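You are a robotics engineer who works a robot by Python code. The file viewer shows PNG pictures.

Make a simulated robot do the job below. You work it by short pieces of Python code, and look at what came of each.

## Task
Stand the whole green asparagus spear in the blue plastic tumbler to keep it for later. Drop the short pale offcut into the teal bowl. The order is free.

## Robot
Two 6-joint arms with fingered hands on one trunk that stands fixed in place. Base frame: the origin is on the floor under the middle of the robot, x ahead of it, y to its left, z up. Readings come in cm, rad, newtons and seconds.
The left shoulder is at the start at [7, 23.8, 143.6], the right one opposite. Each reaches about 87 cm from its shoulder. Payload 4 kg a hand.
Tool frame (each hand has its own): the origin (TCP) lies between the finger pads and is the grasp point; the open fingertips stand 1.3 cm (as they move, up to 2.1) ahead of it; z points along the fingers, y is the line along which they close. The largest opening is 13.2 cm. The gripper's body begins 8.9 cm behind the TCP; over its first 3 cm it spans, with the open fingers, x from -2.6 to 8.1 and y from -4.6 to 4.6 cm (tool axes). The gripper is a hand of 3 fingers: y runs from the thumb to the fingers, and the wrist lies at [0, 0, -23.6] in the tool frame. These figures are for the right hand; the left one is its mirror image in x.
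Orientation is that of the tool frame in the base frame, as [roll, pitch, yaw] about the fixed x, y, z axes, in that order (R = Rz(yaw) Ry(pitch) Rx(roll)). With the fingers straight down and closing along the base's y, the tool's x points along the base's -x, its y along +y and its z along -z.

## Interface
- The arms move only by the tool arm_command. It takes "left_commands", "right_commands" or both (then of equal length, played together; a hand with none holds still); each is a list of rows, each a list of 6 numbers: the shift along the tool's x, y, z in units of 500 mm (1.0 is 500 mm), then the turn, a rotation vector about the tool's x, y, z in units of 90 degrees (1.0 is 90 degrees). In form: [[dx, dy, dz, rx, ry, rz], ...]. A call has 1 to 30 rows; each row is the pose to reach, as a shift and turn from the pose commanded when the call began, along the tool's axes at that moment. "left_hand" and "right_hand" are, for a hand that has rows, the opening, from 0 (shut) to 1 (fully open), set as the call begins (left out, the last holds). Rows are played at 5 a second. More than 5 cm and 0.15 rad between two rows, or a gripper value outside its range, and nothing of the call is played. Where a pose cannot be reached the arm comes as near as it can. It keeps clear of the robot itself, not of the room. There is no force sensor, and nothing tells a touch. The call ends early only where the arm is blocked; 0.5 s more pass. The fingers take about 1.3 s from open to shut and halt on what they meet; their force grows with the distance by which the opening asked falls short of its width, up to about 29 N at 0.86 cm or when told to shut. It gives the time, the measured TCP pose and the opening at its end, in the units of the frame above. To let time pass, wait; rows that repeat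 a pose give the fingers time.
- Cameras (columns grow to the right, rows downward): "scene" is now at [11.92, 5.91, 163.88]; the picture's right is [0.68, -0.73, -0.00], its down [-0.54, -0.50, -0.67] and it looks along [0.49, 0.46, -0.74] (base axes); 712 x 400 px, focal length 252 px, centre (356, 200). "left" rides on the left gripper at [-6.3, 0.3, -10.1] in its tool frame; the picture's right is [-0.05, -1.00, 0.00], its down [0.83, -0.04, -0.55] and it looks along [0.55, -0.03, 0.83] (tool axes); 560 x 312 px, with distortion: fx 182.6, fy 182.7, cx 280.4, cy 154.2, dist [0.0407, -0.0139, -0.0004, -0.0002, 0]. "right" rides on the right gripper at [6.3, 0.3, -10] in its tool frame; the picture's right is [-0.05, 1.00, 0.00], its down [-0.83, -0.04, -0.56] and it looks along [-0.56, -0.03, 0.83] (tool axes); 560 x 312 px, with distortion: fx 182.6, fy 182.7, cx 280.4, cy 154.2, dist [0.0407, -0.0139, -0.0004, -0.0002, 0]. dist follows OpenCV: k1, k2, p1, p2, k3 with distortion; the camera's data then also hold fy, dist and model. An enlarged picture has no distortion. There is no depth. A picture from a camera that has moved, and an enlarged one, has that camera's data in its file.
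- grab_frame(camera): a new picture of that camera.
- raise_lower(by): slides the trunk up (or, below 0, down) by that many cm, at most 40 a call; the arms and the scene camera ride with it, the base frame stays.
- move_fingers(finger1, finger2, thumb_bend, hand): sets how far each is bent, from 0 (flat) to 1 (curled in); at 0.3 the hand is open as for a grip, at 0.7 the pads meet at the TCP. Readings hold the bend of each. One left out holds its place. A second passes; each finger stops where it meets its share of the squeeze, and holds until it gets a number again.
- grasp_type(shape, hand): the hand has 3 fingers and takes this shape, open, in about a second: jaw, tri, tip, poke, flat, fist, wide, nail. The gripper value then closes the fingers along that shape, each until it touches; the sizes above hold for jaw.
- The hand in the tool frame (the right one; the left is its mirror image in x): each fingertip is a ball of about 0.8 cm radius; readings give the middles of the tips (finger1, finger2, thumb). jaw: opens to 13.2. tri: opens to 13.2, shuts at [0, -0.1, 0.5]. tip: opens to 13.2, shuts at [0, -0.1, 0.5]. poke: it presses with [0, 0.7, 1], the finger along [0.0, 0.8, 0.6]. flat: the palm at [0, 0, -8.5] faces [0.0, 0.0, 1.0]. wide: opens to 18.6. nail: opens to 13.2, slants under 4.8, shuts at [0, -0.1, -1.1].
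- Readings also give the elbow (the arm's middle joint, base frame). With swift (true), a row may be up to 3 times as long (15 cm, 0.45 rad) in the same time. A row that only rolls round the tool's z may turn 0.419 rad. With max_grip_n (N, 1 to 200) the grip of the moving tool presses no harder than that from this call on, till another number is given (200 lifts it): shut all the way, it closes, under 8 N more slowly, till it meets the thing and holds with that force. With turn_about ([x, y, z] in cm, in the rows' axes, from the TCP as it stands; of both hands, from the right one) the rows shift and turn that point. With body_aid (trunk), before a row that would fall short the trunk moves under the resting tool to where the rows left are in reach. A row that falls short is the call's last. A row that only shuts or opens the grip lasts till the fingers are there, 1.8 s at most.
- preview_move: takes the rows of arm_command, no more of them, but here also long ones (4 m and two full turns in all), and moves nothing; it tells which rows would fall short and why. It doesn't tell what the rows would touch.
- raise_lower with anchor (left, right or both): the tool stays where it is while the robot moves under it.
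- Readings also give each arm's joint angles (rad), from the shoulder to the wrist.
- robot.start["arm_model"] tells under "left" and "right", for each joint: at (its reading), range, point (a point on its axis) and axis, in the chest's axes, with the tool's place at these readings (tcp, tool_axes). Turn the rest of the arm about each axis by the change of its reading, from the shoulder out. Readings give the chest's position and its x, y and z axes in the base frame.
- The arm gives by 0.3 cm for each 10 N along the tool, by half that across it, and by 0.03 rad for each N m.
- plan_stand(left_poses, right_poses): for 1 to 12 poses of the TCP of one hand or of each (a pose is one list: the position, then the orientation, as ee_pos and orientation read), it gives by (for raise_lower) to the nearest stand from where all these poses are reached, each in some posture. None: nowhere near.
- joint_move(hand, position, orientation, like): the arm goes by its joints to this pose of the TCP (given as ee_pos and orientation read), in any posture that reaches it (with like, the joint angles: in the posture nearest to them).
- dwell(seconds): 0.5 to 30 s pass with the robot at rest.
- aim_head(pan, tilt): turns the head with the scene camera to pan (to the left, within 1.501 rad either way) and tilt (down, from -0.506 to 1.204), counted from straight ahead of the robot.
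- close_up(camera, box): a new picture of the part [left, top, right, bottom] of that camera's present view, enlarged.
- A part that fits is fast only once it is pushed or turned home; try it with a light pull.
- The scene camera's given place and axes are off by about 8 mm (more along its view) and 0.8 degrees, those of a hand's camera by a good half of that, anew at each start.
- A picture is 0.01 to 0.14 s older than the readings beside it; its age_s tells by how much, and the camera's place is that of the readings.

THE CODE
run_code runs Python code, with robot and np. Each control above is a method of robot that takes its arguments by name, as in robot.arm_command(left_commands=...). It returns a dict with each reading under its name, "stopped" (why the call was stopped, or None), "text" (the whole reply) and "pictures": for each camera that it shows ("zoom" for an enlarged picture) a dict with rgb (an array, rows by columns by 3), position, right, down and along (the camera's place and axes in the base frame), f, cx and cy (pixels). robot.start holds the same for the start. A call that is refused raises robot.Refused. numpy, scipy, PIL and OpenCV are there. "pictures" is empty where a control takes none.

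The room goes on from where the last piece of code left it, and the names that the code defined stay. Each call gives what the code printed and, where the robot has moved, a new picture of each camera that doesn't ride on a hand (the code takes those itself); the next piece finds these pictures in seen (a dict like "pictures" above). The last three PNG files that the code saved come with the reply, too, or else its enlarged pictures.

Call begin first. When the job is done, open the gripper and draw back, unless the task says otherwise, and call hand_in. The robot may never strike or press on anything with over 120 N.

Request:
begin()

```text
The code runs in /workdir/runs/start0.
time: 0.0
left_ee_pos: [65.62, 23.87, 115.81]
left_orientation: [-3.14, -0.001, -3.141]
left_width: 13.19
left_shape: jaw
left_bend: [0.3, 0.3, 0.3]
left_fingertips: [[-1.17, 7.37, 0.63], [1.14, 7.45, 0.48], [0.05, -7.53, 0.35]]
left_joint angles: [0.995, 0.0, 0.0, 1.031, 0.0, -2.023, 1.571]
left_elbow: [35.28, 23.89, 128.58]
right_ee_pos: [65.67, -23.75, 115.97]
right_orientation: [3.141, -0.001, -3.141]
right_width: 13.15
right_shape: jaw
right_bend: [0.3, 0.3, 0.3]
right_fingertips: [[1.14, 7.44, 0.48], [-1.22, 7.38, 0.54], [0.07, -7.5, 0.44]]
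right_joint angles: [0.998, 0.0, 0.0, 1.03, 0.0, -2.025, -1.571]
right_elbow: [35.51, -23.65, 128.71]
trunk travel left (down, up): [-88.1, 5.9]
chest position: [0.49, 0.06, 143.55]
chest axes: [[1.0, 0.0, -0.0039], [0.0, 1.0, 0.0], [0.0039, 0.0, 1.0]]
head pan, tilt: [0.754, 0.829]
at 0 s; pictures: scene
```

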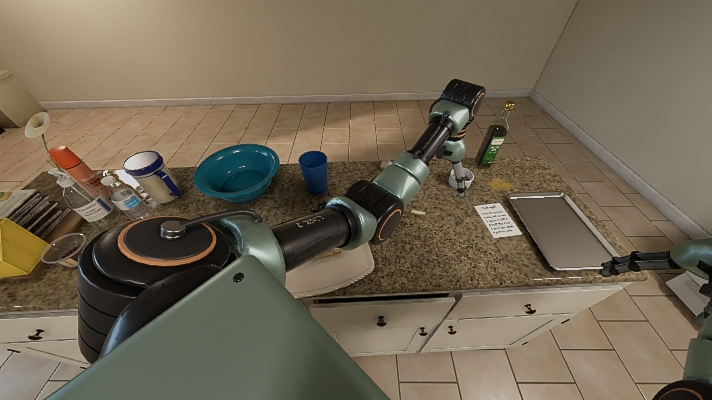

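```python
import numpy as np, json
from PIL import Image
print(robot.start.keys())
print(robot.start['arm_model'])
p=robot.start['pictures']['scene']
print({k:v for k,v in p.items() if k!='rgb'})
def save(pic,name,scale=2):
    im=Image.fromarray(pic['rgb'])
    im=im.resize((im.width*scale,im.height*scale),Image.LANCZOS)
    im.save(name)
for c in ['left','right','scene']:
    r=robot.grab_frame(camera=c)
    print(r['text'])
    save(r['pictures'][c],c+'.png')
```

```text
dict_keys(['stopped', 'text', 'time', 'left_ee_pos', 'left_orientation', 'left_width', 'left_shape', 'left_bend', 'left_fingertips', 'left_joint angles', 'left_elbow', 'right_ee_pos', 'right_orientation', 'right_width', 'right_shape', 'right_bend', 'right_fingertips', 'right_joint angles', 'right_elbow', 'trunk travel left (down, up)', 'chest position', 'chest axes', 'head pan, tilt', 'pictures', 'arm_model'])
{'left': {'at': [0.99536, 0.00035, 0.0, 1.03079, 0.00052, -2.02336, 1.57149], 'range': [[-1.15192, 2.96706], [-0.40143, 2.56563], [0.0, 0.0], [0.03491, 2.51327], [-2.86234, 2.86234], [-2.00713, 2.00713], [-3.00197, 3.00197]], 'point': [[6.44, 16.78, 0.07], [6.44, 23.76, 0.07], [14.53, 23.77, -5.13], [35.02, 23.78, -14.75], [45.4, 23.78, -12.96], [64.63, 23.78, -3.45], [64.66, 23.78, -8.95]], 'axis': [[0.0, -1.0, 0.0], [0.5409, 0.0, 0.8411], [0.0, 0.0, 0.0], [0.0003, -1.0, -0.0002], [-0.8964, -0.0002, -0.4433], [0.0, -1.0, 0.0003], [-0.0067, 0.0003, 1.0]], 'slides': [False, False, False, False, False, False, False], 'tcp': [64.78, 23.77, -27.08], 'tool_axes': [[-1.0, -0.0007, -0.0067], [-0.0007, 1.0, -0.0003], [0.0067, -0.0003, -1.0]]}, 'right': {'at': [0.9978, 0.00017, 0.0, 1.02922, 0.0, -2.02406, -1.57062], 'range': [[-1.15192, 2.96706], [-0.40143, 2.56563], [0.0, 0.0], [0.03491, 2.51327], [-2.86234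, 2.86234], [-2.00713, 2.00713], [-3.00197, 3.00197]], 'point': [[6.44, -16.79, 0.07], [6.44, -23.77, 0.07], [14.55, -23.77, -5.11], [35.06, -23.77, -14.68], [45.43, -23.77, -12.88], [64.65, -23.77, -3.36], [64.69, -23.77, -8.86]], 'axis': [[0.0, -1.0, 0.0], [-0.5389, 0.0, -0.8424], [0.0, 0.0, 0.0], [-0.0001, -1.0, 0.0], [0.896, -0.0001, 0.444], [-0.0001, -1.0, 0.0], [0.0068, 0.0, -1.0]], 'slides': [False, False, False, False, False, False, False], 'tcp': [64.81, -23.77, -26.99], 'tool_axes': [[-1.0, 0.0002, -0.0068], [0.0002, 1.0, 0.0], [0.0068, 0.0, -1.0]]}}
{'position': array([ 11.92,   5.91, 163.88]), 'right': array([ 0.6844, -0.7291, -0.0026]), 'down': array([-0.5403, -0.5047, -0.6733]), 'along': array([ 0.4896,  0.4622, -0.7394]), 'f': 252.2, 'cx': 356.0, 'cy': 200.0, 'age_s': 0.029}
taken
taken
taken
at 5 s; pictures: left.png, right.png, scene.png
```

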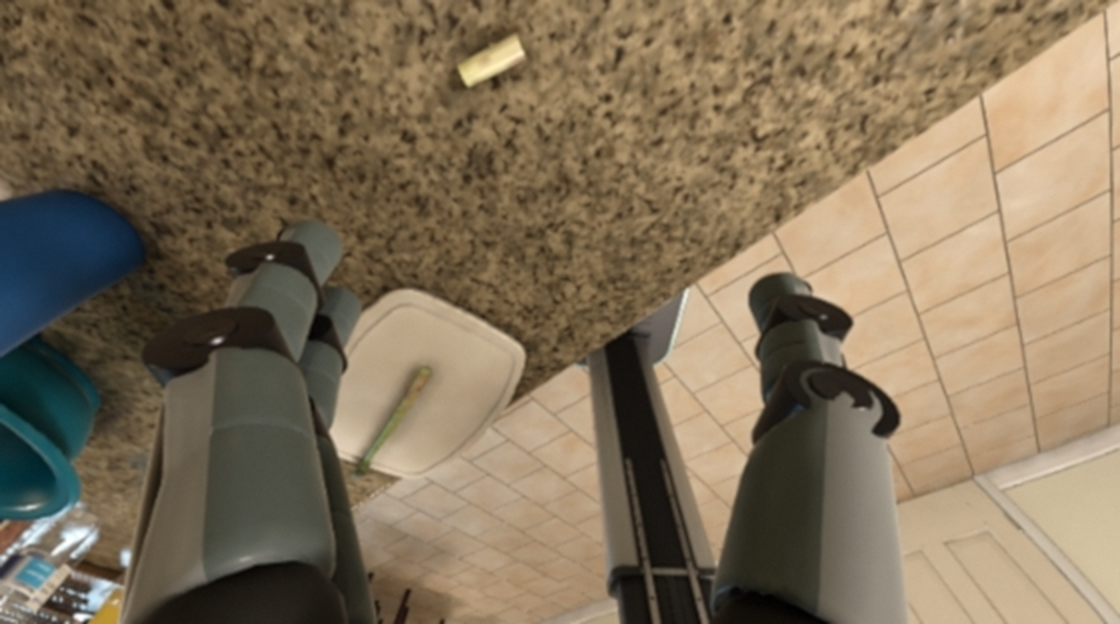

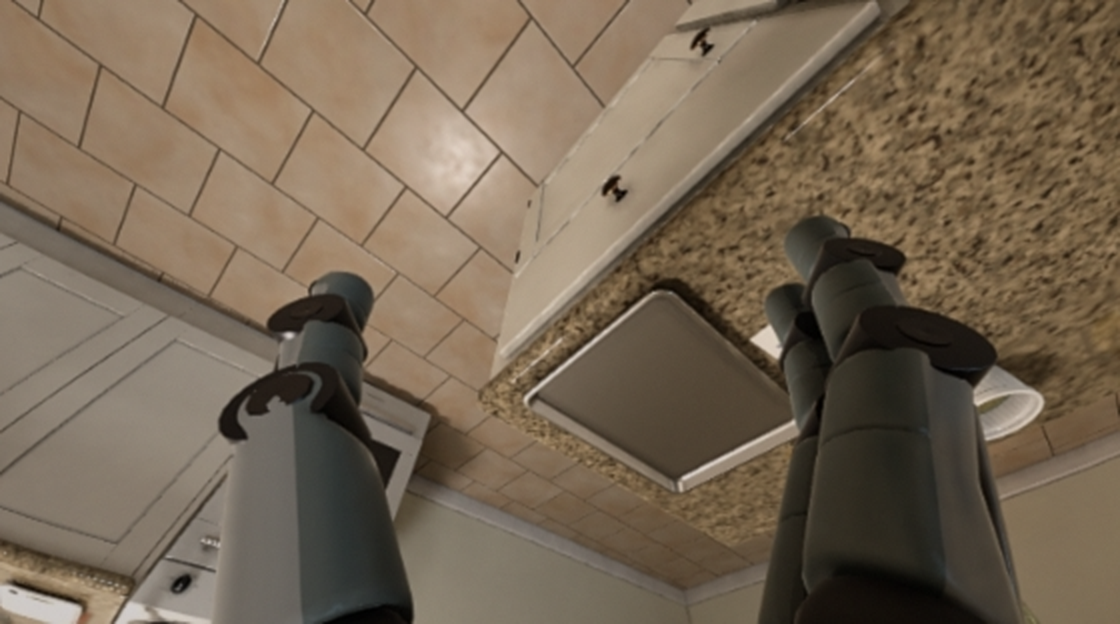

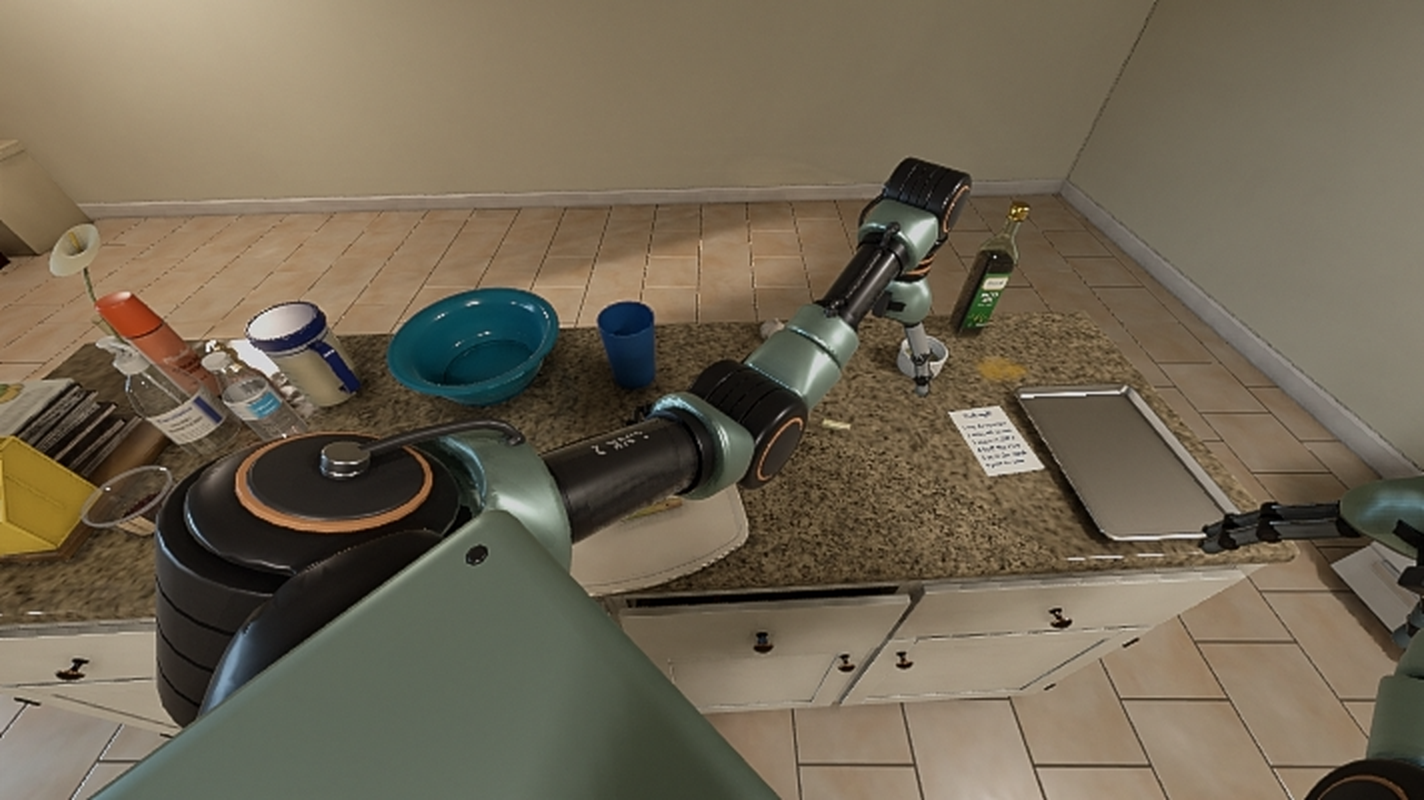

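```python
r=robot.close_up(camera='scene',box=[455,190,545,250]); save(r['pictures']['zoom'],'z1.png',1); print(r['pictures']['zoom']['rgb'].shape, {k:v for k,v in r['pictures']['zoom'].items() if k!='rgb'})
r=robot.close_up(camera='scene',box=[180,130,350,230]); save(r['pictures']['zoom'],'z2.png',1)
r=robot.close_up(camera='left',box=[130,130,290,260]); save(r['pictures']['zoom'],'z3.png',1)
r=robot.grab_frame(camera='left');print({k:v for k,v in r['pictures']['left'].items() if k!='rgb'})
```

```text
(400, 712, 3) {'position': array([ 11.92,   5.91, 163.88]), 'right': array([ 0.6844, -0.7291, -0.0026]), 'down': array([-0.5403, -0.5047, -0.6733]), 'along': array([ 0.4896,  0.4622, -0.7394]), 'f': 1681.1, 'cx': -604.0, 'cy': 66.7, 'age_s': 0.037}
{'position': array([ 72.  ,  24.23, 125.94]), 'right': array([ 0.0528, -0.9986,  0.0012]), 'down': array([-0.8287, -0.0431,  0.5581]), 'along': array([-0.5573, -0.0305, -0.8298]), 'f': 182.6, 'cx': 280.4, 'cy': 154.2, 'fy': 182.7, 'dist': array([ 0.0407, -0.0139, -0.0004, -0.0002,  0.    ]), 'model': 'radial', 'age_s': 0.05}
at 10 s; pictures: z1.png, z2.png, z3.png
```

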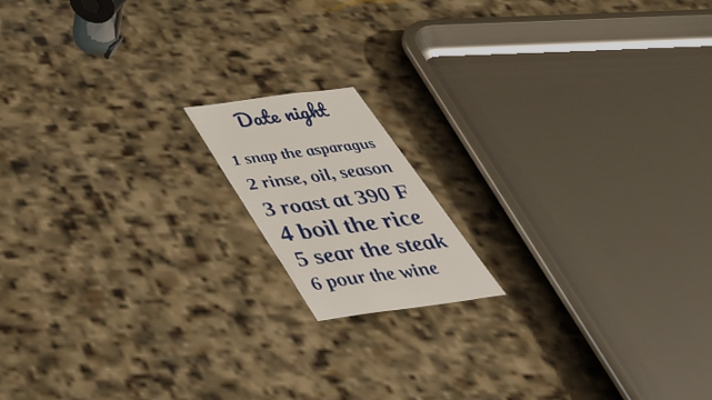

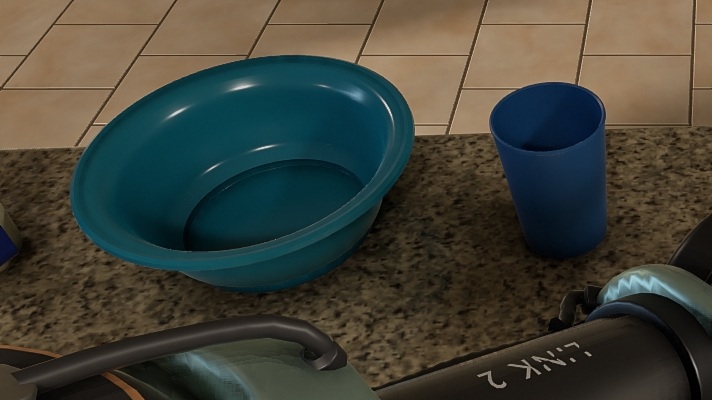

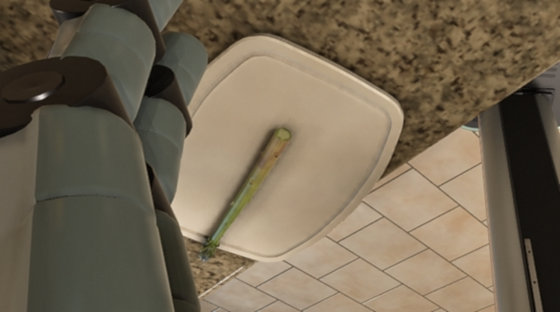

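```python
import cv2
from scipy.spatial.transform import Rotation as Rot
def ray(pic,u,v):
    f=pic['f']; fy=pic.get('fy',f)
    if pic.get('dist') is not None:
        K=np.array([[f,0,pic['cx']],[0,fy,pic['cy']],[0,0,1.]])
        xy=cv2.undistortPoints(np.array([[[u,v]]],float),K,np.array(pic['dist'],float))[0,0]
    else:
        xy=np.array([(u-pic['cx'])/f,(v-pic['cy'])/fy])
    d=xy[0]*np.array(pic['right'])+xy[1]*np.array(pic['down'])+np.array(pic['along'])
    return np.array(pic['position'],float), d/np.linalg.norm(d)
def onz(pic,u,v,z):
    o,d=ray(pic,u,v); return o+d*(z-o[2])/d[2]
def tri(obs):
    A=np.zeros((3,3));b=np.zeros(3);rs=[]
    for pic,u,v in obs:
        o,d=ray(pic,u,v); M=np.eye(3)-np.outer(d,d); A+=M;b+=M@o; rs.append((o,M))
    p=np.linalg.solve(A,b)
    return p,[round(float(np.linalg.norm(M@(p-o))),2) for o,M in rs]
def proj(pic,P):
    P=np.atleast_2d(np.array(P,float))-pic['position']
    c=np.stack([P@pic['right'],P@pic['down'],P@pic['along']],1)
    f=pic['f']; fy=pic.get('fy',f)
    K=np.array([[f,0,pic['cx']],[0,fy,pic['cy']],[0,0,1.]])
    dist=np.array(pic['dist'],float) if pic.get('dist') is not None else np.zeros(5)
    return cv2.projectPoints(c,np.zeros(3),np.zeros(3),K,dist)[0][:,0]
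L0=robot.grab_frame(camera='left')['pictures']['left']
S0=robot.grab_frame(camera='scene')['pictures']['scene']
print(tri([(L0,246,30.5),(S0,418,212.5)]))
print(tri([(L0,212,186),(S0,339,250.5)]))
for z in [88,90,92]:
    print(z,'offcut',onz(L0,246,30.5,z),onz(S0,418,212.5,z))
    print('spear',onz(L0,212,186,z+2),onz(L0,180,236,z+2))
    print('tumbler',onz(S0,317,188,z),'bowl',onz(S0,243,186,z))
    print('edge',onz(S0,310,299,z),onz(S0,640,279,z),onz(S0,10,310,z),'back',onz(S0,290,163,z),onz(S0,540,156,z))
```

```text
(array([71.47748393, 29.89754029, 90.92610408]), [0.34, 0.34])
(array([39.26592395, 39.38129578, 92.59451853]), [0.01, 0.01])
88 offcut [71.51197319 30.00856652 88.        ] [73.83496781 31.21727841 88.        ]
spear [36.71520824 40.56994087 90.        ] [13.51943751 54.39209771 90.        ]
tumbler [55.86980756 70.19810649 88.        ] bowl [34.97467961 94.35287484 88.        ]
edge [23.46783316 35.94249002 88.        ] [ 98.77053229 -35.23871571  88.        ] [-38.5687315   97.47753929  88.        ] back [58.13538422 92.11857288 88.        ] [143.67432619   8.13785355  88.        ]
90 offcut [71.53769943 29.70395047 90.        ] [72.20304984 30.55024419 90.        ]
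spear [38.67874702 39.6606509  92.        ] [16.77378156 52.71362817 92.        ]
tumbler [54.71140462 68.50363874 90.        ] bowl [34.36701805 92.02175005 90.        ]
edge [23.16346222 35.15091148 90.        ] [ 96.48137751 -34.15414229  90.        ] [-37.23797949  95.06405644  90.        ] back [56.91726656 89.84633849 90.        ] [140.20162387   8.07913311  90.        ]
92 offcut [71.56342567 29.39933442 92.        ] [70.57113187 29.88320997 92.        ]
spear [40.64228579 38.75136092 94.        ] [20.0281256  51.03515862 94.        ]
tumbler [53.55300168 66.80917099 92.        ] bowl [33.75935648 89.69062525 92.        ]
edge [22.85909129 34.35933293 92.        ] [ 94.19222273 -33.06956886  92.        ] [-35.90722747  92.65057359  92.        ] back [55.69914889 87.5741041  92.        ] [136.72892154   8.02041266  92.        ]
at 14 s; pictures: none, as the robot has not moved
```

```python
from scipy.optimize import least_squares
AM=robot.start['arm_model']
state={k:v for k,v in robot.start.items() if k not in('pictures','arm_model')}
def upd(r):
    for k,v in r.items():
        if k not in('pictures',): state[k]=v
    return r
def Rof(o): return Rot.from_euler('xyz',o).as_matrix()
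def pose(h='left'): return np.array(state[h+'_ee_pos'],float),Rof(state[h+'_orientation'])
def fk(q,h='left',chest=None,full=False):
    m=AM[h]; R=np.eye(3); t=np.zeros(3); pts=[]
    for i in range(7):
        a=np.array(m['axis'][i],float); p=np.array(m['point'][i],float)
        pts.append(R@p+t)
        if np.linalg.norm(a)<.5: continue
        Ri=Rot.from_rotvec(a/np.linalg.norm(a)*(q[i]-m['at'][i])).as_matrix()
        t=t+R@(p-Ri@p); R=R@Ri
    P=R@np.array(m['tcp'])+t; T=R@np.array(m['tool_axes']).T
    C=np.array(state['chest axes']).T; c=np.array(state['chest position'],float)
    if chest is not None: c=np.array([c[0],c[1],chest])
    if full: return C@P+c, C@T, [C@x+c for x in pts]
    return C@P+c, C@T
IDX=[0,1,3,4,5,6]
def ik(P,R,q0,h='left',chest=None):
    rg=np.array(AM[h]['range'])[IDX]
    def f(x):
        q=np.zeros(7);q[IDX]=x
        p,T=fk(q,h,chest)
        return np.r_[p-P,30*Rot.from_matrix(T@R.T).as_rotvec()]
    x0=np.clip(np.array(q0)[IDX],rg[:,0]+1e-3,rg[:,1]-1e-3)
    s=least_squares(f,x0,bounds=(rg[:,0],rg[:,1]),max_nfev=60)
    q=np.zeros(7);q[IDX]=s.x
    return q,float(np.linalg.norm(s.fun))
def ikall(P,R,h='left',chest=None,n=14):
    rg=np.array(AM[h]['range']); out=[]; rs=np.random.RandomState(0)
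    for i in range(n):
        q,e=ik(P,R,rs.uniform(rg[:,0],rg[:,1]),h,chest)
        if e<0.05 and not any(np.abs(q-o).max()<0.05 for o in out): out.append(q)
    return out
def Rzx(z,x):
    z=np.array(z,float);z/=np.linalg.norm(z);x=np.array(x,float);x=x-z*(x@z);x/=np.linalg.norm(x)
    return np.stack([x,np.cross(z,x),z],1)
def eul(R): return Rot.from_matrix(R).as_euler('xyz').tolist()
np.set_printoptions(precision=2,suppress=True,linewidth=160)
print(fk(state['left_joint angles']))
b=np.array([0.85,-0.53,0])
for ch in [149,143.5,135]:
  print('chest',ch)
  for sgn in [1,-1]:
    print(' grasp',sgn,ikall(np.array([27,47,92.5]),Rzx([0,0,-1],sgn*b),chest=ch,n=8))
    print(' tumb',sgn,ikall(np.array([55,69,108]),Rzx([.7,.7,0],[0,0,-sgn]),chest=ch,n=8))
```

```text
(array([ 65.17,  23.82, 116.2 ]), array([[-1., -0.,  0.],
       [-0.,  1., -0.],
       [-0., -0., -1.]]))
chest 149
 grasp 1 [array([-0.56,  0.93,  0.  ,  1.77, -2.29,  1.13,  1.19]), array([-0.56,  0.93,  0.  ,  1.77,  0.85, -1.13, -1.95])]
 tumb 1 [array([ 0.09,  0.58,  0.  ,  0.98, -1.62, -0.59, -2.36]), array([0.09, 0.58, 0.  , 0.98, 1.52, 0.59, 0.78])]
 grasp -1 [array([-0.56,  0.93,  0.  ,  1.77, -2.29,  1.13, -1.95]), array([-0.56,  0.93,  0.  ,  1.77,  0.85, -1.13,  1.19])]
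 tumb -1 [array([ 0.09,  0.58,  0.  ,  0.98, -1.62, -0.59,  0.78]), array([ 0.09,  0.58,  0.  ,  0.98,  1.52,  0.59, -2.37])]
chest 143.5
 grasp 1 [array([-0.79,  1.35,  0.  ,  1.93, -2.09,  0.92,  1.46]), array([-0.79,  1.35,  0.  ,  1.93,  1.05, -0.92, -1.68])]
 tumb 1 [array([-0.01,  0.68,  0.  ,  1.24, -1.25, -0.62, -2.67]), array([-0.01,  0.68,  0.  ,  1.24,  1.89,  0.62,  0.47])]
 grasp -1 [array([-0.79,  1.35,  0.  ,  1.93, -2.09,  0.92, -1.68]), array([-0.79,  1.35,  0.  ,  1.93,  1.05, -0.92,  1.46])]
 tumb -1 [array([-0.01,  0.68,  0.  ,  1.24, -1.25, -0.62,  0.47]), array([-0.01,  0.68,  0.  ,  1.24,  1.89,  0.62, -2.67])]
chest 135
 grasp 1 []
 tumb 1 [array([-0.12,  0.89,  0.  ,  1.52,  2.3 ,  0.76,  0.22]), array([-0.12,  0.89,  0.  ,  1.52, -0.84, -0.76, -2.92])]
 grasp -1 []
 tumb -1 [array([-0.12,  0.89,  0.  ,  1.52, -0.84, -0.76,  0.22]), array([-0.12,  0.89,  0.  ,  1.52,  2.3 ,  0.76, -2.92])]
at 14 s; pictures: none, as the robot has not moved
```

```python
from scipy.spatial.transform import Slerp
def rows_to(wps,h='left',step=3.0,ang=0.10,start=None):
    p0,R0=pose(h) if start is None else start
    rows=[];poses=[];pp,Rp=p0,R0
    for P,R in wps:
        P=np.array(P,float); R=Rp if R is None else R
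        rv=Rot.from_matrix(Rp.T@R).as_rotvec()
        n=int(max(1,np.ceil(np.linalg.norm(P-pp)/step),np.ceil(np.linalg.norm(rv)/ang)))
        for i in range(1,n+1):
            p=pp+(P-pp)*i/n; Ri=Rp@Rot.from_rotvec(rv*i/n).as_matrix()
            poses.append((p,Ri))
        pp,Rp=P,R
    return poses
def torows(poses,p0,R0):
    return [list(map(float,np.r_[R0.T@(p-p0)/50,Rot.from_matrix(R0.T@R).as_rotvec()/(np.pi/2)])) for p,R in poses]
def check(wps,h='left',q0=None,start=None,chest=None,every=3,**k):
    q=np.array(state[h+'_joint angles'] if q0 is None else q0)
    ps=rows_to(wps,h,start=start,**k)
    for i,(p,R) in enumerate(ps):
        qn,e=ik(p,R,q,h,chest); dq=np.abs(qn-q).max(); q=qn
        if i%every==0 or i==len(ps)-1 or e>0.1 or dq>0.35:
            pts=fk(q,h,chest,True)[2]
            print(i,p,'q',q[IDX],'err %.2f dq %.2f'%(e,dq),'elb',pts[3],'wr',pts[5])
    return q,ps[-1]
def move(wps,h='left',step=3.0,ang=0.10,hand=None,**kw):
    ps=rows_to(wps,h,step,ang)
    while ps:
        ch,ps=ps[:30],ps[30:]
        a={h+'_commands':torows(ch,*pose(h))}
        if hand is not None: a[h+'_hand']=hand
        r=upd(robot.arm_command(**a,**kw))
        p,R=pose(h)
        ep=p-ch[-1][0]; er=np.linalg.norm(Rot.from_matrix(R.T@ch[-1][1]).as_rotvec())
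        print('at',p,'err',ep,'rot %.3f'%er,'w',state[h+'_width'],'q',np.array(state[h+'_joint angles'])[IDX],'chest',state['chest position'][2],'stopped',r['stopped'])
        if r['stopped'] or np.linalg.norm(ep)>1.5: print(r['text']); return r
    return r
def shot(cam,name=None,scale=2):
    p=robot.grab_frame(camera=cam)['pictures'][cam]
    if name: save(p,name,scale)
    return p
def zoom(cam,box,name=None,scale=2):
    p=robot.close_up(camera=cam,box=[float(x) for x in box])['pictures']['zoom']
    if name: save(p,name,scale)
    return p
r=upd(robot.raise_lower(by=4)); print(r['text'])
Rd=Rzx([0,0,-1],[-1,0,0])
Rs=Rzx([0,0,-1],-b)
check([([45,35,116],Rd),([31,45,112],Rs)])
```

```text
time: 18.7
left_ee_pos: [65.73, 23.8, 119.75]
left_orientation: [-3.14, -0.003, -3.139]
left_width: 13.19
left_shape: jaw
left_bend: [0.3, 0.3, 0.3]
left_fingertips: [[-1.17, 7.37, 0.63], [1.14, 7.45, 0.48], [0.05, -7.53, 0.35]]
left_joint angles: [0.995, 0.0, 0.0, 1.028, 0.0, -2.023, 1.573]
left_elbow: [35.53, 23.9, 132.57]
right_ee_pos: [65.82, -23.8, 119.95]
right_orientation: [3.141, -0.003, -3.141]
right_width: 13.15
right_shape: jaw
right_bend: [0.3, 0.3, 0.3]
right_fingertips: [[1.14, 7.44, 0.48], [-1.22, 7.38, 0.54], [0.07, -7.5, 0.44]]
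right_joint angles: [0.998, 0.0, 0.0, 1.026, 0.0, -2.025, -1.571]
right_elbow: [35.82, -23.84, 132.58]
trunk travel left (down, up): [-92.1, 1.9]
chest position: [0.58, -0.11, 147.51]
chest axes: [[1.0, 0.0, -0.0042], [0.0, 1.0, 0.0001], [0.0042, -0.0001, 1.0]]
head pan, tilt: [0.754, 0.829]
0 [ 63.14  25.2  119.28] q [ 0.95  0.03  1.07  0.02 -2.01  1.56] err 1.79 dq 0.05 elb [ 34.75  24.72 131.23] wr [ 64.54  25.3  142.01]
1 [ 60.55  26.6  118.81] q [ 0.86  0.07  1.17  0.06 -2.01  1.55] err 3.62 dq 0.11 elb [ 33.21  25.87 128.97] wr [ 62.75  26.89 140.4 ]
2 [ 57.96  28.   118.34] q [ 0.75  0.12  1.32  0.11 -2.01  1.55] err 5.14 dq 0.15 elb [ 30.81  27.47 126.21] wr [ 59.89  28.72 138.75]
3 [ 55.37  29.4  117.88] q [ 0.61  0.2   1.51  0.23 -2.01  1.57] err 6.20 dq 0.19 elb [ 27.35  30.12 123.45] wr [ 55.81  31.09 137.36]
4 [ 52.77  30.8  117.41] q [ 0.45  0.36  1.72  0.45 -2.01  1.67] err 6.53 dq 0.22 elb [ 22.8   34.84 121.82] wr [ 50.61  34.25 137.  ]
5 [ 50.18  32.2  116.94] q [ 0.33  0.52  1.87  0.67 -2.01  1.78] err 5.94 dq 0.22 elb [ 18.94  39.65 122.29] wr [ 46.41  36.4  137.75]
6 [ 47.59  33.6  116.47] q [ 0.26  0.64  1.96  0.8  -2.01  1.87] err 4.77 dq 0.13 elb [ 16.48  42.8  123.47] wr [ 43.89  37.26 138.39]
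7 [ 45.  35. 116.] q [ 0.2   0.73  2.02  0.88 -2.01  1.92] err 3.31 dq 0.09 elb [ 14.74  44.97 124.7 ] wr [ 42.19  37.61 138.73]
8 [ 42.67  36.67 115.33] q [ 0.16  0.79  2.05  0.92 -2.01  1.86] err 1.63 dq 0.06 elb [ 13.53  46.4  125.73] wr [ 41.22  37.95 138.62]
9 [ 40.33  38.33 114.67] q [ 0.11  0.85  2.07  0.96 -1.99  1.79] err 0.00 dq 0.07 elb [ 12.32  47.76 126.89] wr [ 40.34  38.33 138.3 ]
11 [ 35.67  41.67 113.33] q [-0.35  1.57  2.14  1.38 -1.29  1.79] err 0.61 dq 0.46 elb [  9.83  55.7  146.53] wr [ 36.34  41.3  136.81]
12 [ 33.33  43.33 112.67] q [-0.39  1.57  2.12  1.36 -1.29  1.69] err 2.59 dq 0.11 elb [  9.79  55.7  146.42] wr [ 36.15  41.86 135.56]
13 [ 31.  45. 112.] q [-0.43  1.57  2.09  1.35 -1.29  1.58] err 4.51 dq 0.11 elb [  9.74  55.7  146.3 ] wr [ 35.88  42.54 134.15]
at 19 s; pictures: scene
```

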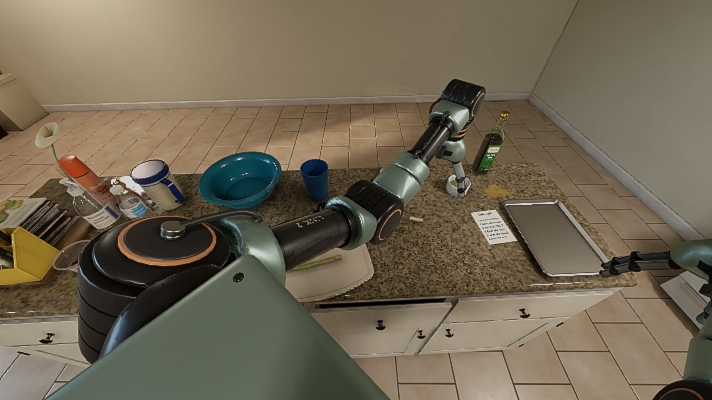

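```python
a1=onz(L0,232.5,38,90.9);a2=onz(L0,259.5,22.5,90.9);print(a1,a2,np.linalg.norm(a2-a1))
ax=(a2-a1)/np.linalg.norm(a2-a1); cl=np.array([-ax[1],ax[0],0]);print(ax,cl)
def Roff(th): 
    th=np.radians(th); return Rzx(np.array([0,0,-1])*np.cos(th)+cl*np.sin(th),-ax)
qn=np.array(state['left_joint angles'])
for ch in [135,130,125,120]:
    for th in [5,8,12,16]:
        q,e=ik(np.array([71.5,29.8,91.5]),Roff(th),[.8,.1,0,.6,0,-1.5,.5],chest=ch)
        print(ch,th,q[IDX],round(e,2),fk(q,chest=ch,full=True)[2][3])
d=np.array([27,68.,0]);d/=np.linalg.norm(d)
for ch in [147,140,133,126]:
    for th in [25,35,45]:
        t=np.radians(th);R=Rzx(np.array([0,0,-1])*np.cos(t)+d*np.sin(t),[-d[1],d[0],0])
        print('bowl',ch,th,[q[IDX] for q in ikall(np.array([33,90,96.]),R,chest=ch,n=5)])
```

```text
[70.44 31.78 90.9 ] [72.67 27.44 90.9 ] 4.8810604307249825
[ 0.46 -0.89  0.  ] [0.89 0.46 0.  ]
135 5 [ 1.16  0.08  0.19 -0.   -1.24  0.4 ] 1.7 [ 37.55  26.2  125.14]
135 8 [ 1.16  0.07  0.19 -0.03 -1.2   0.42] 0.86 [ 37.51  25.96 124.98]
135 12 [ 1.06  0.06  0.37 -0.06 -1.24  0.44] 0.0 [ 36.37  25.66 121.97]
135 16 [ 0.92  0.05  0.63 -0.09 -1.29  0.45] 0.0 [ 34.29  25.37 118.01]
130 5 [ 1.24  0.08  0.19 -0.01 -1.34  0.4 ] 0.6 [ 38.22  26.25 122.53]
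130 8 [ 1.14  0.07  0.39 -0.02 -1.4   0.41] 0.0 [ 37.29  26.04 119.33]
130 12 [ 1.    0.07  0.65 -0.05 -1.46  0.42] 0.0 [ 35.5   25.78 115.19]
130 16 [ 0.91  0.06  0.8  -0.08 -1.46  0.43] 0.0 [ 34.09  25.47 112.71]
125 5 [ 1.24  0.08  0.35 -0.01 -1.51  0.4 ] 0.0 [ 38.18  26.32 117.38]
125 8 [ 1.11  0.08  0.59 -0.02 -1.58  0.41] 0.0 [ 36.99  26.15 113.57]
125 12 [ 1.01  0.07  0.78 -0.05 -1.6   0.41] 0.0 [ 35.74  25.87 110.67]
125 16 [ 0.94  0.06  0.91 -0.08 -1.59  0.42] 0.0 [ 34.57  25.55 108.5 ]
120 5 [ 1.24  0.09  0.51 -0.01 -1.67  0.39] 0.0 [ 38.19  26.39 112.46]
120 8 [ 1.15  0.08  0.68 -0.02 -1.7   0.4 ] 0.0 [ 37.4   26.21 109.69]
120 12 [ 1.06  0.07  0.84 -0.05 -1.71  0.4 ] 0.0 [ 36.4   25.92 107.08]
120 16 [ 0.99  0.06  0.97 -0.08 -1.71  0.41] 0.0 [ 35.42  25.6  105.  ]
bowl 147 25 []
bowl 147 35 []
bowl 147 45 []
bowl 140 25 []
bowl 140 35 [array([ 0.14,  1.1 ,  0.56, -2.21,  0.68, -2.71])]
bowl 140 45 [array([-0.13,  1.12,  0.79,  0.7 , -0.51,  0.89]), array([-0.13,  1.12,  0.79, -2.45,  0.51, -2.25])]
bowl 133 25 [array([ 0.39,  1.19,  0.48, -2.19,  1.01, -2.9 ]), array([ 0.39,  1.19,  0.47,  0.94, -1.01,  0.24])]
bowl 133 35 [array([-0.26,  1.36,  0.86, -1.94,  0.71, -2.46])]
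bowl 133 45 []
bowl 126 25 [array([ 0.15,  1.37,  0.69, -1.97,  1.1 , -2.76]), array([ 0.15,  1.37,  0.69,  1.17, -1.1 ,  0.38])]
bowl 126 35 []
bowl 126 45 []
at 19 s; pictures: none, as the robot has not moved
```

```python
views=[]
def view(name=None):
    robot.dwell(seconds=0.5)
    r=robot.grab_frame(camera='left'); p=r['pictures']['left']
    rr=upd(robot.dwell(seconds=0.5))
    p['tool']=pose('left'); p['tips']=np.array(state['left_fingertips']); p['q']=state['left_joint angles']
    views.append(p)
    if name: save(p,name)
    return p
view()
check([([69,27,113],Roff(8))])
move([([69,27,113],Roff(8))]);view('v1.png')
```

```text
0 [ 65.95  23.98 119.36] q [ 1.01  0.    0.97 -0.01 -1.98  1.48] err 0.00 dq 0.10 elb [ 35.72  23.74 133.05] wr [ 65.82  23.78 142.99]
3 [ 66.78  24.81 117.63] q [ 1.    0.01  0.94 -0.03 -1.91  1.19] err 0.00 dq 0.09 elb [ 35.53  23.86 132.67] wr [ 66.04  23.97 141.23]
6 [ 67.61  25.63 115.89] q [ 0.98  0.01  0.92 -0.05 -1.83  0.91] err 0.00 dq 0.09 elb [ 35.27  24.08 132.19] wr [ 66.12  24.36 139.44]
9 [ 68.44  26.45 114.16] q [ 0.96  0.02  0.89 -0.05 -1.75  0.63] err 0.00 dq 0.09 elb [ 34.98  24.44 131.69] wr [ 66.11  24.96 137.62]
11 [ 69.  27. 113.] q [ 0.95  0.03  0.87 -0.04 -1.7   0.44] err 0.00 dq 0.09 elb [ 34.8   24.74 131.39] wr [ 66.09  25.5  136.4 ]
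at [ 68.82  27.12 113.1 ] err [-0.18  0.12  0.1 ] rot 0.003 w 13.19 q [ 0.92  0.04  0.95 -0.04 -1.74  0.44] chest 147.51 stopped None
at 27 s; pictures: scene, v1.png
```

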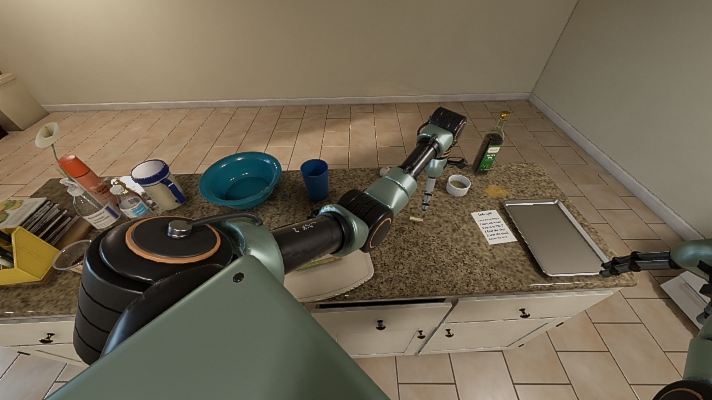

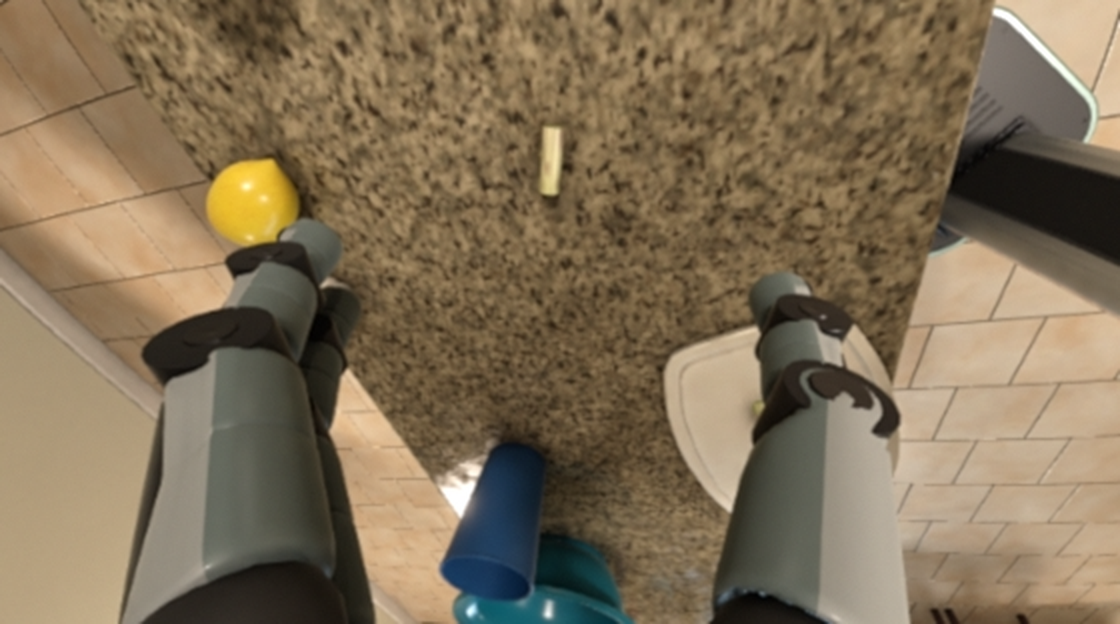

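```python
def Rz(a): return Rot.from_euler('z',a,degrees=True).as_matrix()
def rollz(R,a): return R@Rot.from_euler('z',a,degrees=True).as_matrix()
upd(robot.raise_lower(by=-8)); print(pose()[0]); view('v2.png')
move([([66,33,104],rollz(Roff(8),45))]);view()
move([([67,30,103],rollz(Roff(8),100))]);view('v3.png')
move([([68,25,103],rollz(Roff(8),20))]);view()
move([([68,28,103],rollz(Roff(10),-60))]);view('v4.png')
move([([69.5,28.8,102],Roff(10))]);view()
```

```text
[ 68.71  26.93 105.13]
at [ 66.06  33.04 104.04] err [0.06 0.04 0.04] rot 0.005 w 13.19 q [ 0.82  0.16  1.08  0.06 -1.78 -0.4 ] chest 139.63 stopped None
at [ 66.93  29.91 103.03] err [-0.07 -0.09  0.03] rot 0.010 w 13.19 q [ 0.83  0.09  1.04 -0.   -1.74 -1.34] chest 139.63 stopped None
at [ 67.97  24.83 102.94] err [-0.03 -0.17 -0.06] rot 0.004 w 13.19 q [ 0.87 -0.01  0.97 -0.07 -1.71  0.11] chest 139.63 stopped None
at [ 68.09  28.08 102.99] err [ 0.09  0.08 -0.01] rot 0.013 w 13.19 q [ 0.85  0.04  1.01 -0.05 -1.7   1.49] chest 139.63 stopped None
at [ 69.57  28.81 101.97] err [ 0.07  0.01 -0.03] rot 0.010 w 13.19 q [ 0.9   0.06  0.89 -0.03 -1.62  0.42] chest 139.63 stopped None
at 49 s; pictures: scene, v2.png, v3.png, v4.png
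```

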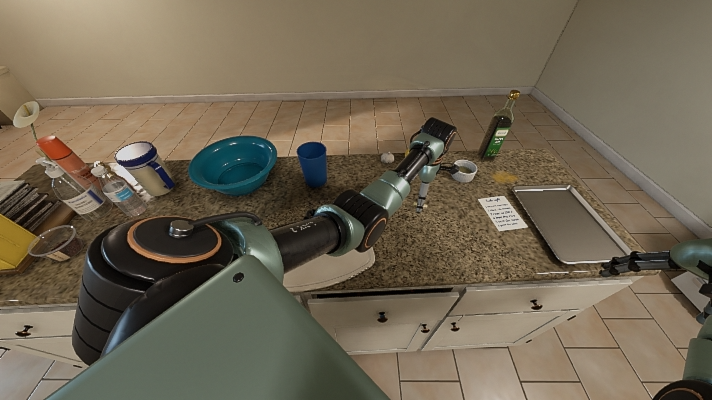

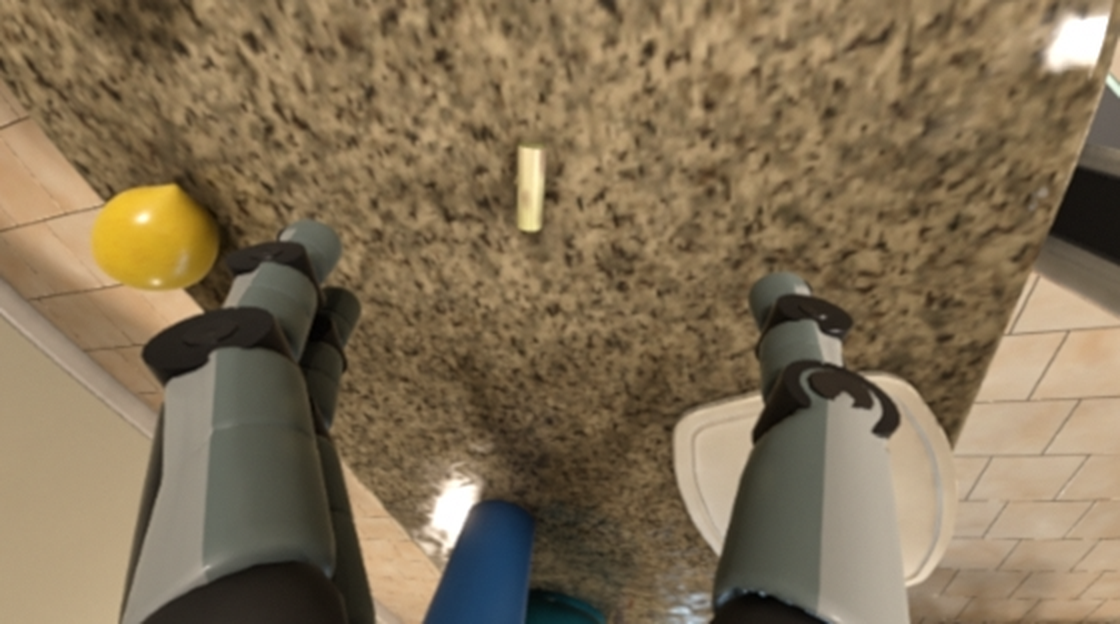

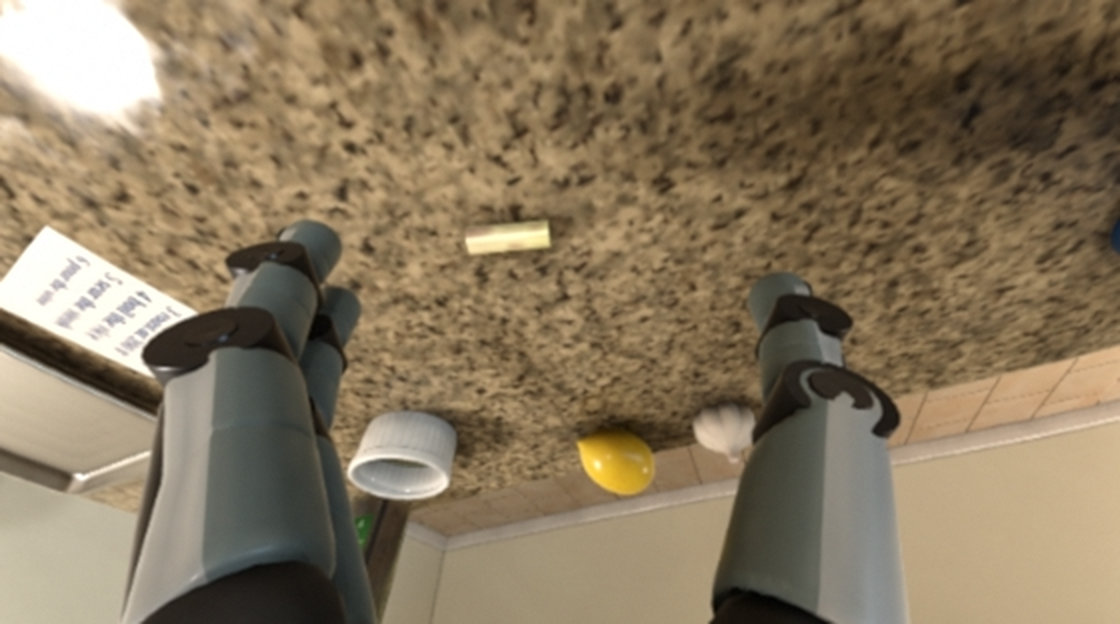

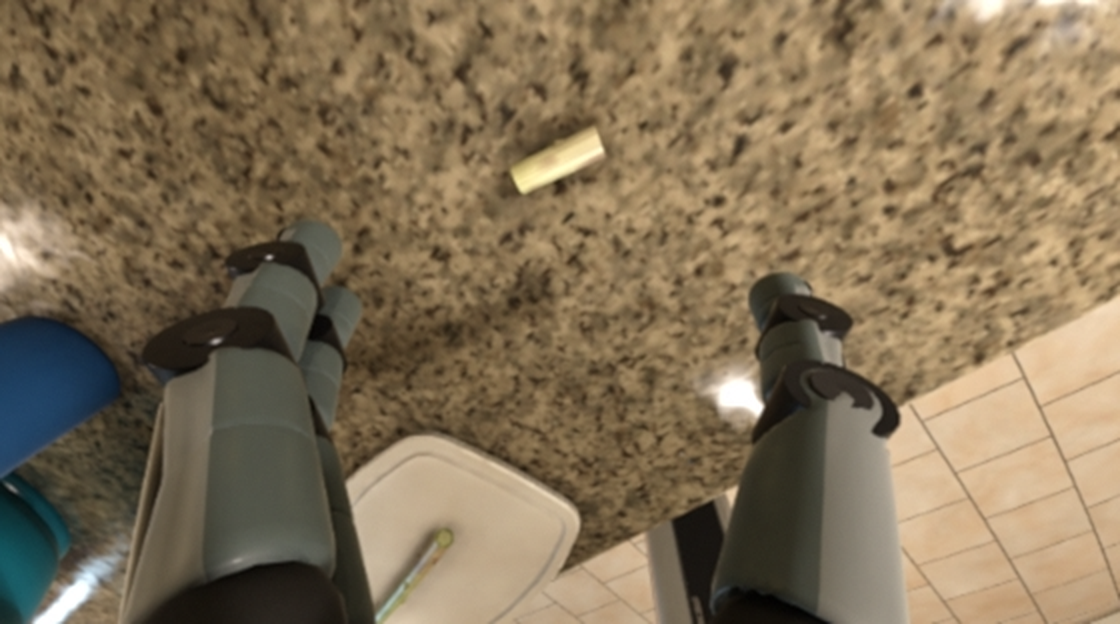

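```python
def corr(pic,x):
    # x: 3 shift (camera axes), 3 rot
    C=np.stack([pic['right'],pic['down'],pic['along']],1).astype(float)
    U,_,Vt=np.linalg.svd(C);C=U@Vt
    p=dict(pic); p['position']=np.array(pic['position'])+C@x[:3]
    C2=C@Rot.from_rotvec(x[3:6]).as_matrix()
    p['right'],p['down'],p['along']=C2.T
    return p
fm=np.ones((312,560),np.uint8)*255
cv2.fillPoly(fm,[np.array([[135,105],[175,105],[186,150],[175,215],[195,312],[52,312],[65,165],[105,125]]),np.array([[368,130],[410,130],[460,205],[460,312],[350,312],[365,215]])],0)
def ortho(pic,z,x0,x1,y0,y1,res=0.1,mask=fm):
    xs=np.arange(x0,x1,res);ys=np.arange(y0,y1,res)
    X,Y=np.meshgrid(xs,ys);P=np.stack([X.ravel(),Y.ravel(),np.full(X.size,z)],1)
    c=(P-pic['position'])@np.stack([pic['right'],pic['down'],pic['along']],1)
    xn=c[:,0]/c[:,2];yn=c[:,1]/c[:,2];r2=xn*xn+yn*yn
    k=pic.get('dist'); k=np.zeros(5) if k is None else k
    s=1+k[0]*r2+k[1]*r2*r2
    u=pic['f']*(xn*s+2*k[2]*xn*yn+k[3]*(r2+2*xn*xn))+pic['cx'];v=pic.get('fy',pic['f'])*(yn*s+k[2]*(r2+2*yn*yn)+2*k[3]*xn*yn)+pic['cy']
    bad=(c[:,2]<=0)|(r2>3.4);u[bad]=-100
    u=u.reshape(X.shape).astype(np.float32);v=v.reshape(X.shape).astype(np.float32)
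    im=cv2.remap(pic['rgb'],u-PO,v-PO,cv2.INTER_CUBIC)
    m=cv2.remap(mask if mask is not None else np.ones(pic['rgb'].shape[:2],np.uint8)*255,u,v,cv2.INTER_NEAREST)
    return im,m,u,v
PO=0.0
def matches(vs,x,z,box,res=0.1,half=22,sr=14):
    O=[ortho(corr(p,x),z,*box,res) for p in vs]
    G=[cv2.GaussianBlur(cv2.cvtColor(o[0],cv2.COLOR_RGB2GRAY).astype(np.float32),(0,0),1.0) for o in O]
    M=[]
    H,W=G[0].shape
    for i in range(len(vs)):
        for j in range(i+1,len(vs)):
            for cy in range(half+sr,H-half-sr,45):
                for cx in range(half+sr,W-half-sr,45):
                    if O[i][1][cy-half:cy+half+1,cx-half:cx+half+1].min()==0 or O[j][1][cy-half-sr:cy+half+sr+1,cx-half-sr:cx+half+sr+1].min()==0: continue
                    r=cv2.matchTemplate(G[j][cy-half-sr:cy+half+sr+1,cx-half-sr:cx+half+sr+1],G[i][cy-half:cy+half+1,cx-half:cx+half+1],cv2.TM_CCOEFF_NORMED)
                    _,mx,_,(a,bb)=cv2.minMaxLoc(r)
                    if mx<0.75 or a in(0,2*sr) or bb in(0,2*sr): continue
                    da=0.5*(r[bb,a-1]-r[bb,a+1])/(r[bb,a-1]-2*r[bb,a]+r[bb,a+1]);db=0.5*(r[bb-1,a]-r[bb+1,a])/(r[bb-1,a]-2*r[bb,a]+r[bb+1,a])
                    px,py=cx+a-sr+da,cy+bb-sr+db
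                    uj=cv2.getRectSubPix(O[j][2],(1,1),(float(px),float(py)))[0,0];vj=cv2.getRectSubPix(O[j][3],(1,1),(float(px),float(py)))[0,0]
                    M.append((i,j,O[i][2][cy,cx],O[i][3][cy,cx],uj,vj))
    return np.array(M,float)
def norm_xy(pic,uv):
    K=np.array([[pic['f'],0,pic['cx']],[0,pic['fy'],pic['cy']],[0,0,1.]])
    return cv2.undistortPoints(uv.reshape(-1,1,2).copy(),K,np.array(pic['dist'],float))[:,0]
def solve(vs,M,x0,z0):
    I=M[:,0].astype(int);J=M[:,1].astype(int)
    A=np.c_[norm_xy(vs[0],M[:,2:4]),np.ones(len(M))];B=np.c_[norm_xy(vs[0],M[:,4:6]),np.ones(len(M))]
    n=len(vs)
    def f(w):
        ps=[corr(corr(p,w[7+6*k:13+6*k]),w[:6]) for k,p in enumerate(vs)]
        C=np.array([np.stack([p['right'],p['down'],p['along']],1) for p in ps]);o=np.array([p['position'] for p in ps])
        def hit(K,D):
            d=np.einsum('nij,nj->ni',C[K],D);return (o[K]+d*((w[6]-o[K][:,2])/d[:,2])[:,None])[:,:2]
        e=(hit(I,A)-hit(J,B)).ravel()/0.08
        e=e/np.sqrt(np.sqrt(1+e*e))*0.5
        pr=w[7:].reshape(n,6)/np.array([.06,.06,.06,.002,.002,.002])
        return np.r_[e,w[:3]/0.5,w[3:6]/0.01,pr.ravel()]
    s=least_squares(f,np.r_[x0,z0,np.zeros(6*n)])
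    cov=np.linalg.inv(s.jac.T@s.jac)
    print('n',len(M),'x',np.round(s.x[:3],2),'rot deg',np.degrees(s.x[3:6]),'z %.2f'%s.x[6],'sd',np.sqrt(np.diag(cov))[:7],'rms',np.sqrt(np.mean(s.fun[:2*len(M)]**2)))
    return s.x[:6],s.x[6],s.x
XC=np.zeros(6);ZC=90.
for it in range(3):
    M=matches(views,XC,ZC,(52,88,12,52))
    XC,ZC,w=solve(views,M,XC,ZC)
print(w[7:].reshape(-1,6)*[1,1,1,57,57,57])
ims=[ortho(corr(p,XC),ZC+0.7,66.5,76.5,25,35,0.04)[0] for p in views]
Image.fromarray(np.vstack([np.hstack(ims[:4]),np.hstack(ims[4:8])])).save('o.png')
```

```text
n 507 x [ 0.25  0.15 -0.04] rot deg [-0.27  0.17  0.09] z 92.40 sd [0.08 0.23 0.34 0.   0.   0.01 0.43] rms 0.2324119037422895
n 426 x [ 0.26  0.15 -0.03] rot deg [-0.27  0.15  0.07] z 92.38 sd [0.08 0.23 0.34 0.   0.   0.01 0.43] rms 0.2582880667821824
n 427 x [ 0.26  0.15 -0.03] rot deg [-0.27  0.15  0.07] z 92.38 sd [0.08 0.23 0.34 0.   0.   0.01 0.43] rms 0.25826240973477815
[[ 0.   -0.02 -0.03  0.06 -0.02  0.05]
 [-0.03 -0.03  0.03  0.03 -0.03 -0.05]
 [ 0.05  0.03  0.04 -0.04  0.07  0.04]
 [ 0.02  0.05 -0.01 -0.08  0.01  0.  ]
 [-0.03 -0.03  0.02  0.04 -0.04  0.01]
 [ 0.05  0.03 -0.02 -0.03  0.05  0.03]
 [ 0.01  0.01  0.02 -0.01  0.05 -0.08]
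 [-0.06 -0.04 -0.06  0.03 -0.07  0.  ]]
at 49 s; pictures: o.png
```

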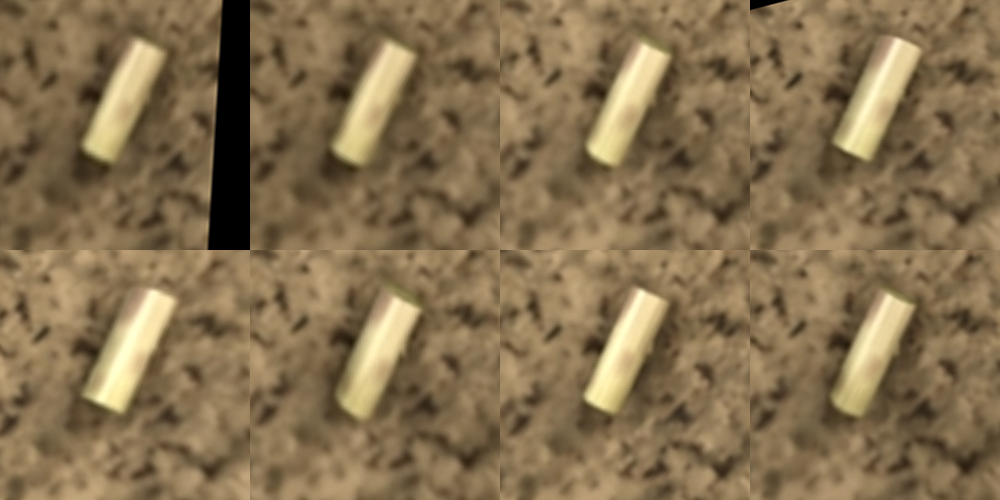

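```python
def roty(R,a): return R@Rot.from_euler('y',a,degrees=True).as_matrix()
def rotx(R,a): return R@Rot.from_euler('x',a,degrees=True).as_matrix()
R1=roty(Roff(12),-35); R2=rollz(Roff(45),-90); R3=roty(Roff(15),30)
print(R1[:,2],R2[:,2],R3[:,2])
W=[([69.5,28.8,106],Roff(10)),([70,30,105],R1),([71,29,107],Roff(25)),([72,29,106],R2),([70,27,107],Roff(25)),([66,26,108],R3),([69.5,28.8,104],Roff(10))]
check(W,every=5)
```

```text
[ 0.41 -0.43 -0.8 ] [ 0.63  0.32 -0.71] [-0.03  0.55 -0.84]
0 [ 69.57  28.81 104.  ] q [ 0.94  0.06  0.86 -0.03 -1.64  0.42] err 0.00 dq 0.04 elb [ 34.5   25.66 123.11] wr [ 65.89  27.02 127.27]
5 [ 69.79  29.49 105.43] q [ 0.81  0.22  1.07  0.42 -1.58  0.37] err 0.00 dq 0.12 elb [ 31.64  30.81 120.24] wr [ 62.3   34.72 127.22]
10 [ 70.29  29.71 105.57] q [ 0.73  0.26  1.16  0.51 -1.49  0.36] err 0.00 dq 0.13 elb [ 29.92  31.96 118.65] wr [ 60.46  35.89 126.16]
15 [ 71.  29. 107.] q [ 0.79  0.01  1.17 -0.18 -1.57  0.43] err 0.00 dq 0.14 elb [ 31.81  24.22 119.2 ] wr [ 62.13  24.43 128.42]
20 [ 71.29  29.   106.71] q [ 0.7   0.02  1.28 -0.16 -1.48  0.88] err 0.00 dq 0.09 elb [ 29.91  24.51 117.11] wr [ 60.01  24.78 127.04]
25 [ 71.59  29.   106.41] q [ 0.62  0.01  1.36 -0.21 -1.37  1.35] err 0.00 dq 0.10 elb [ 28.11  23.94 115.4 ] wr [ 58.23  24.   125.25]
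30 [ 71.88  29.   106.12] q [ 0.57 -0.04  1.38 -0.34 -1.27  1.85] err 0.00 dq 0.10 elb [ 26.86  22.58 114.39] wr [ 57.25  22.25 123.4 ]
35 [ 71.65  28.65 106.18] q [ 0.58 -0.04  1.39 -0.32 -1.29  1.74] err 0.00 dq 0.10 elb [ 26.9   22.62 114.42] wr [ 57.19  22.31 123.76]
40 [ 71.06  28.06 106.47] q [ 0.62 -0.01  1.37 -0.22 -1.4   1.26] err 0.00 dq 0.09 elb [ 28.08  23.4  115.38] wr [ 58.07  23.3  125.63]
45 [ 70.47  27.47 106.76] q [ 0.69 -0.01  1.31 -0.19 -1.52  0.8 ] err 0.00 dq 0.09 elb [ 29.73  23.4  116.92] wr [ 59.66  23.27 127.35]
50 [ 69.33  26.83 107.17] q [ 0.79 -0.06  1.18 -0.32 -1.65  0.45] err 0.00 dq 0.10 elb [ 31.76  21.69 119.25] wr [ 61.97  20.73 128.78]
55 [ 66.  26. 108.] q [ 1.02 -0.18  0.7  -0.68 -1.81  0.57] err 0.00 dq 0.14 elb [ 35.43  17.87 125.84] wr [ 66.7   13.07 127.77]
60 [ 68.92  28.33 104.67] q [ 0.94  0.01  0.87 -0.16 -1.68  0.45] err 0.00 dq 0.12 elb [ 34.59  24.18 123.16] wr [ 65.94  24.48 127.79]
61 [ 69.5  28.8 104. ] q [ 0.93  0.06  0.86 -0.04 -1.64  0.43] err 0.00 dq 0.12 elb [ 34.48  25.61 123.07] wr [ 65.86  26.92 127.27]
at 49 s; pictures: none, as the robot has not moved
```

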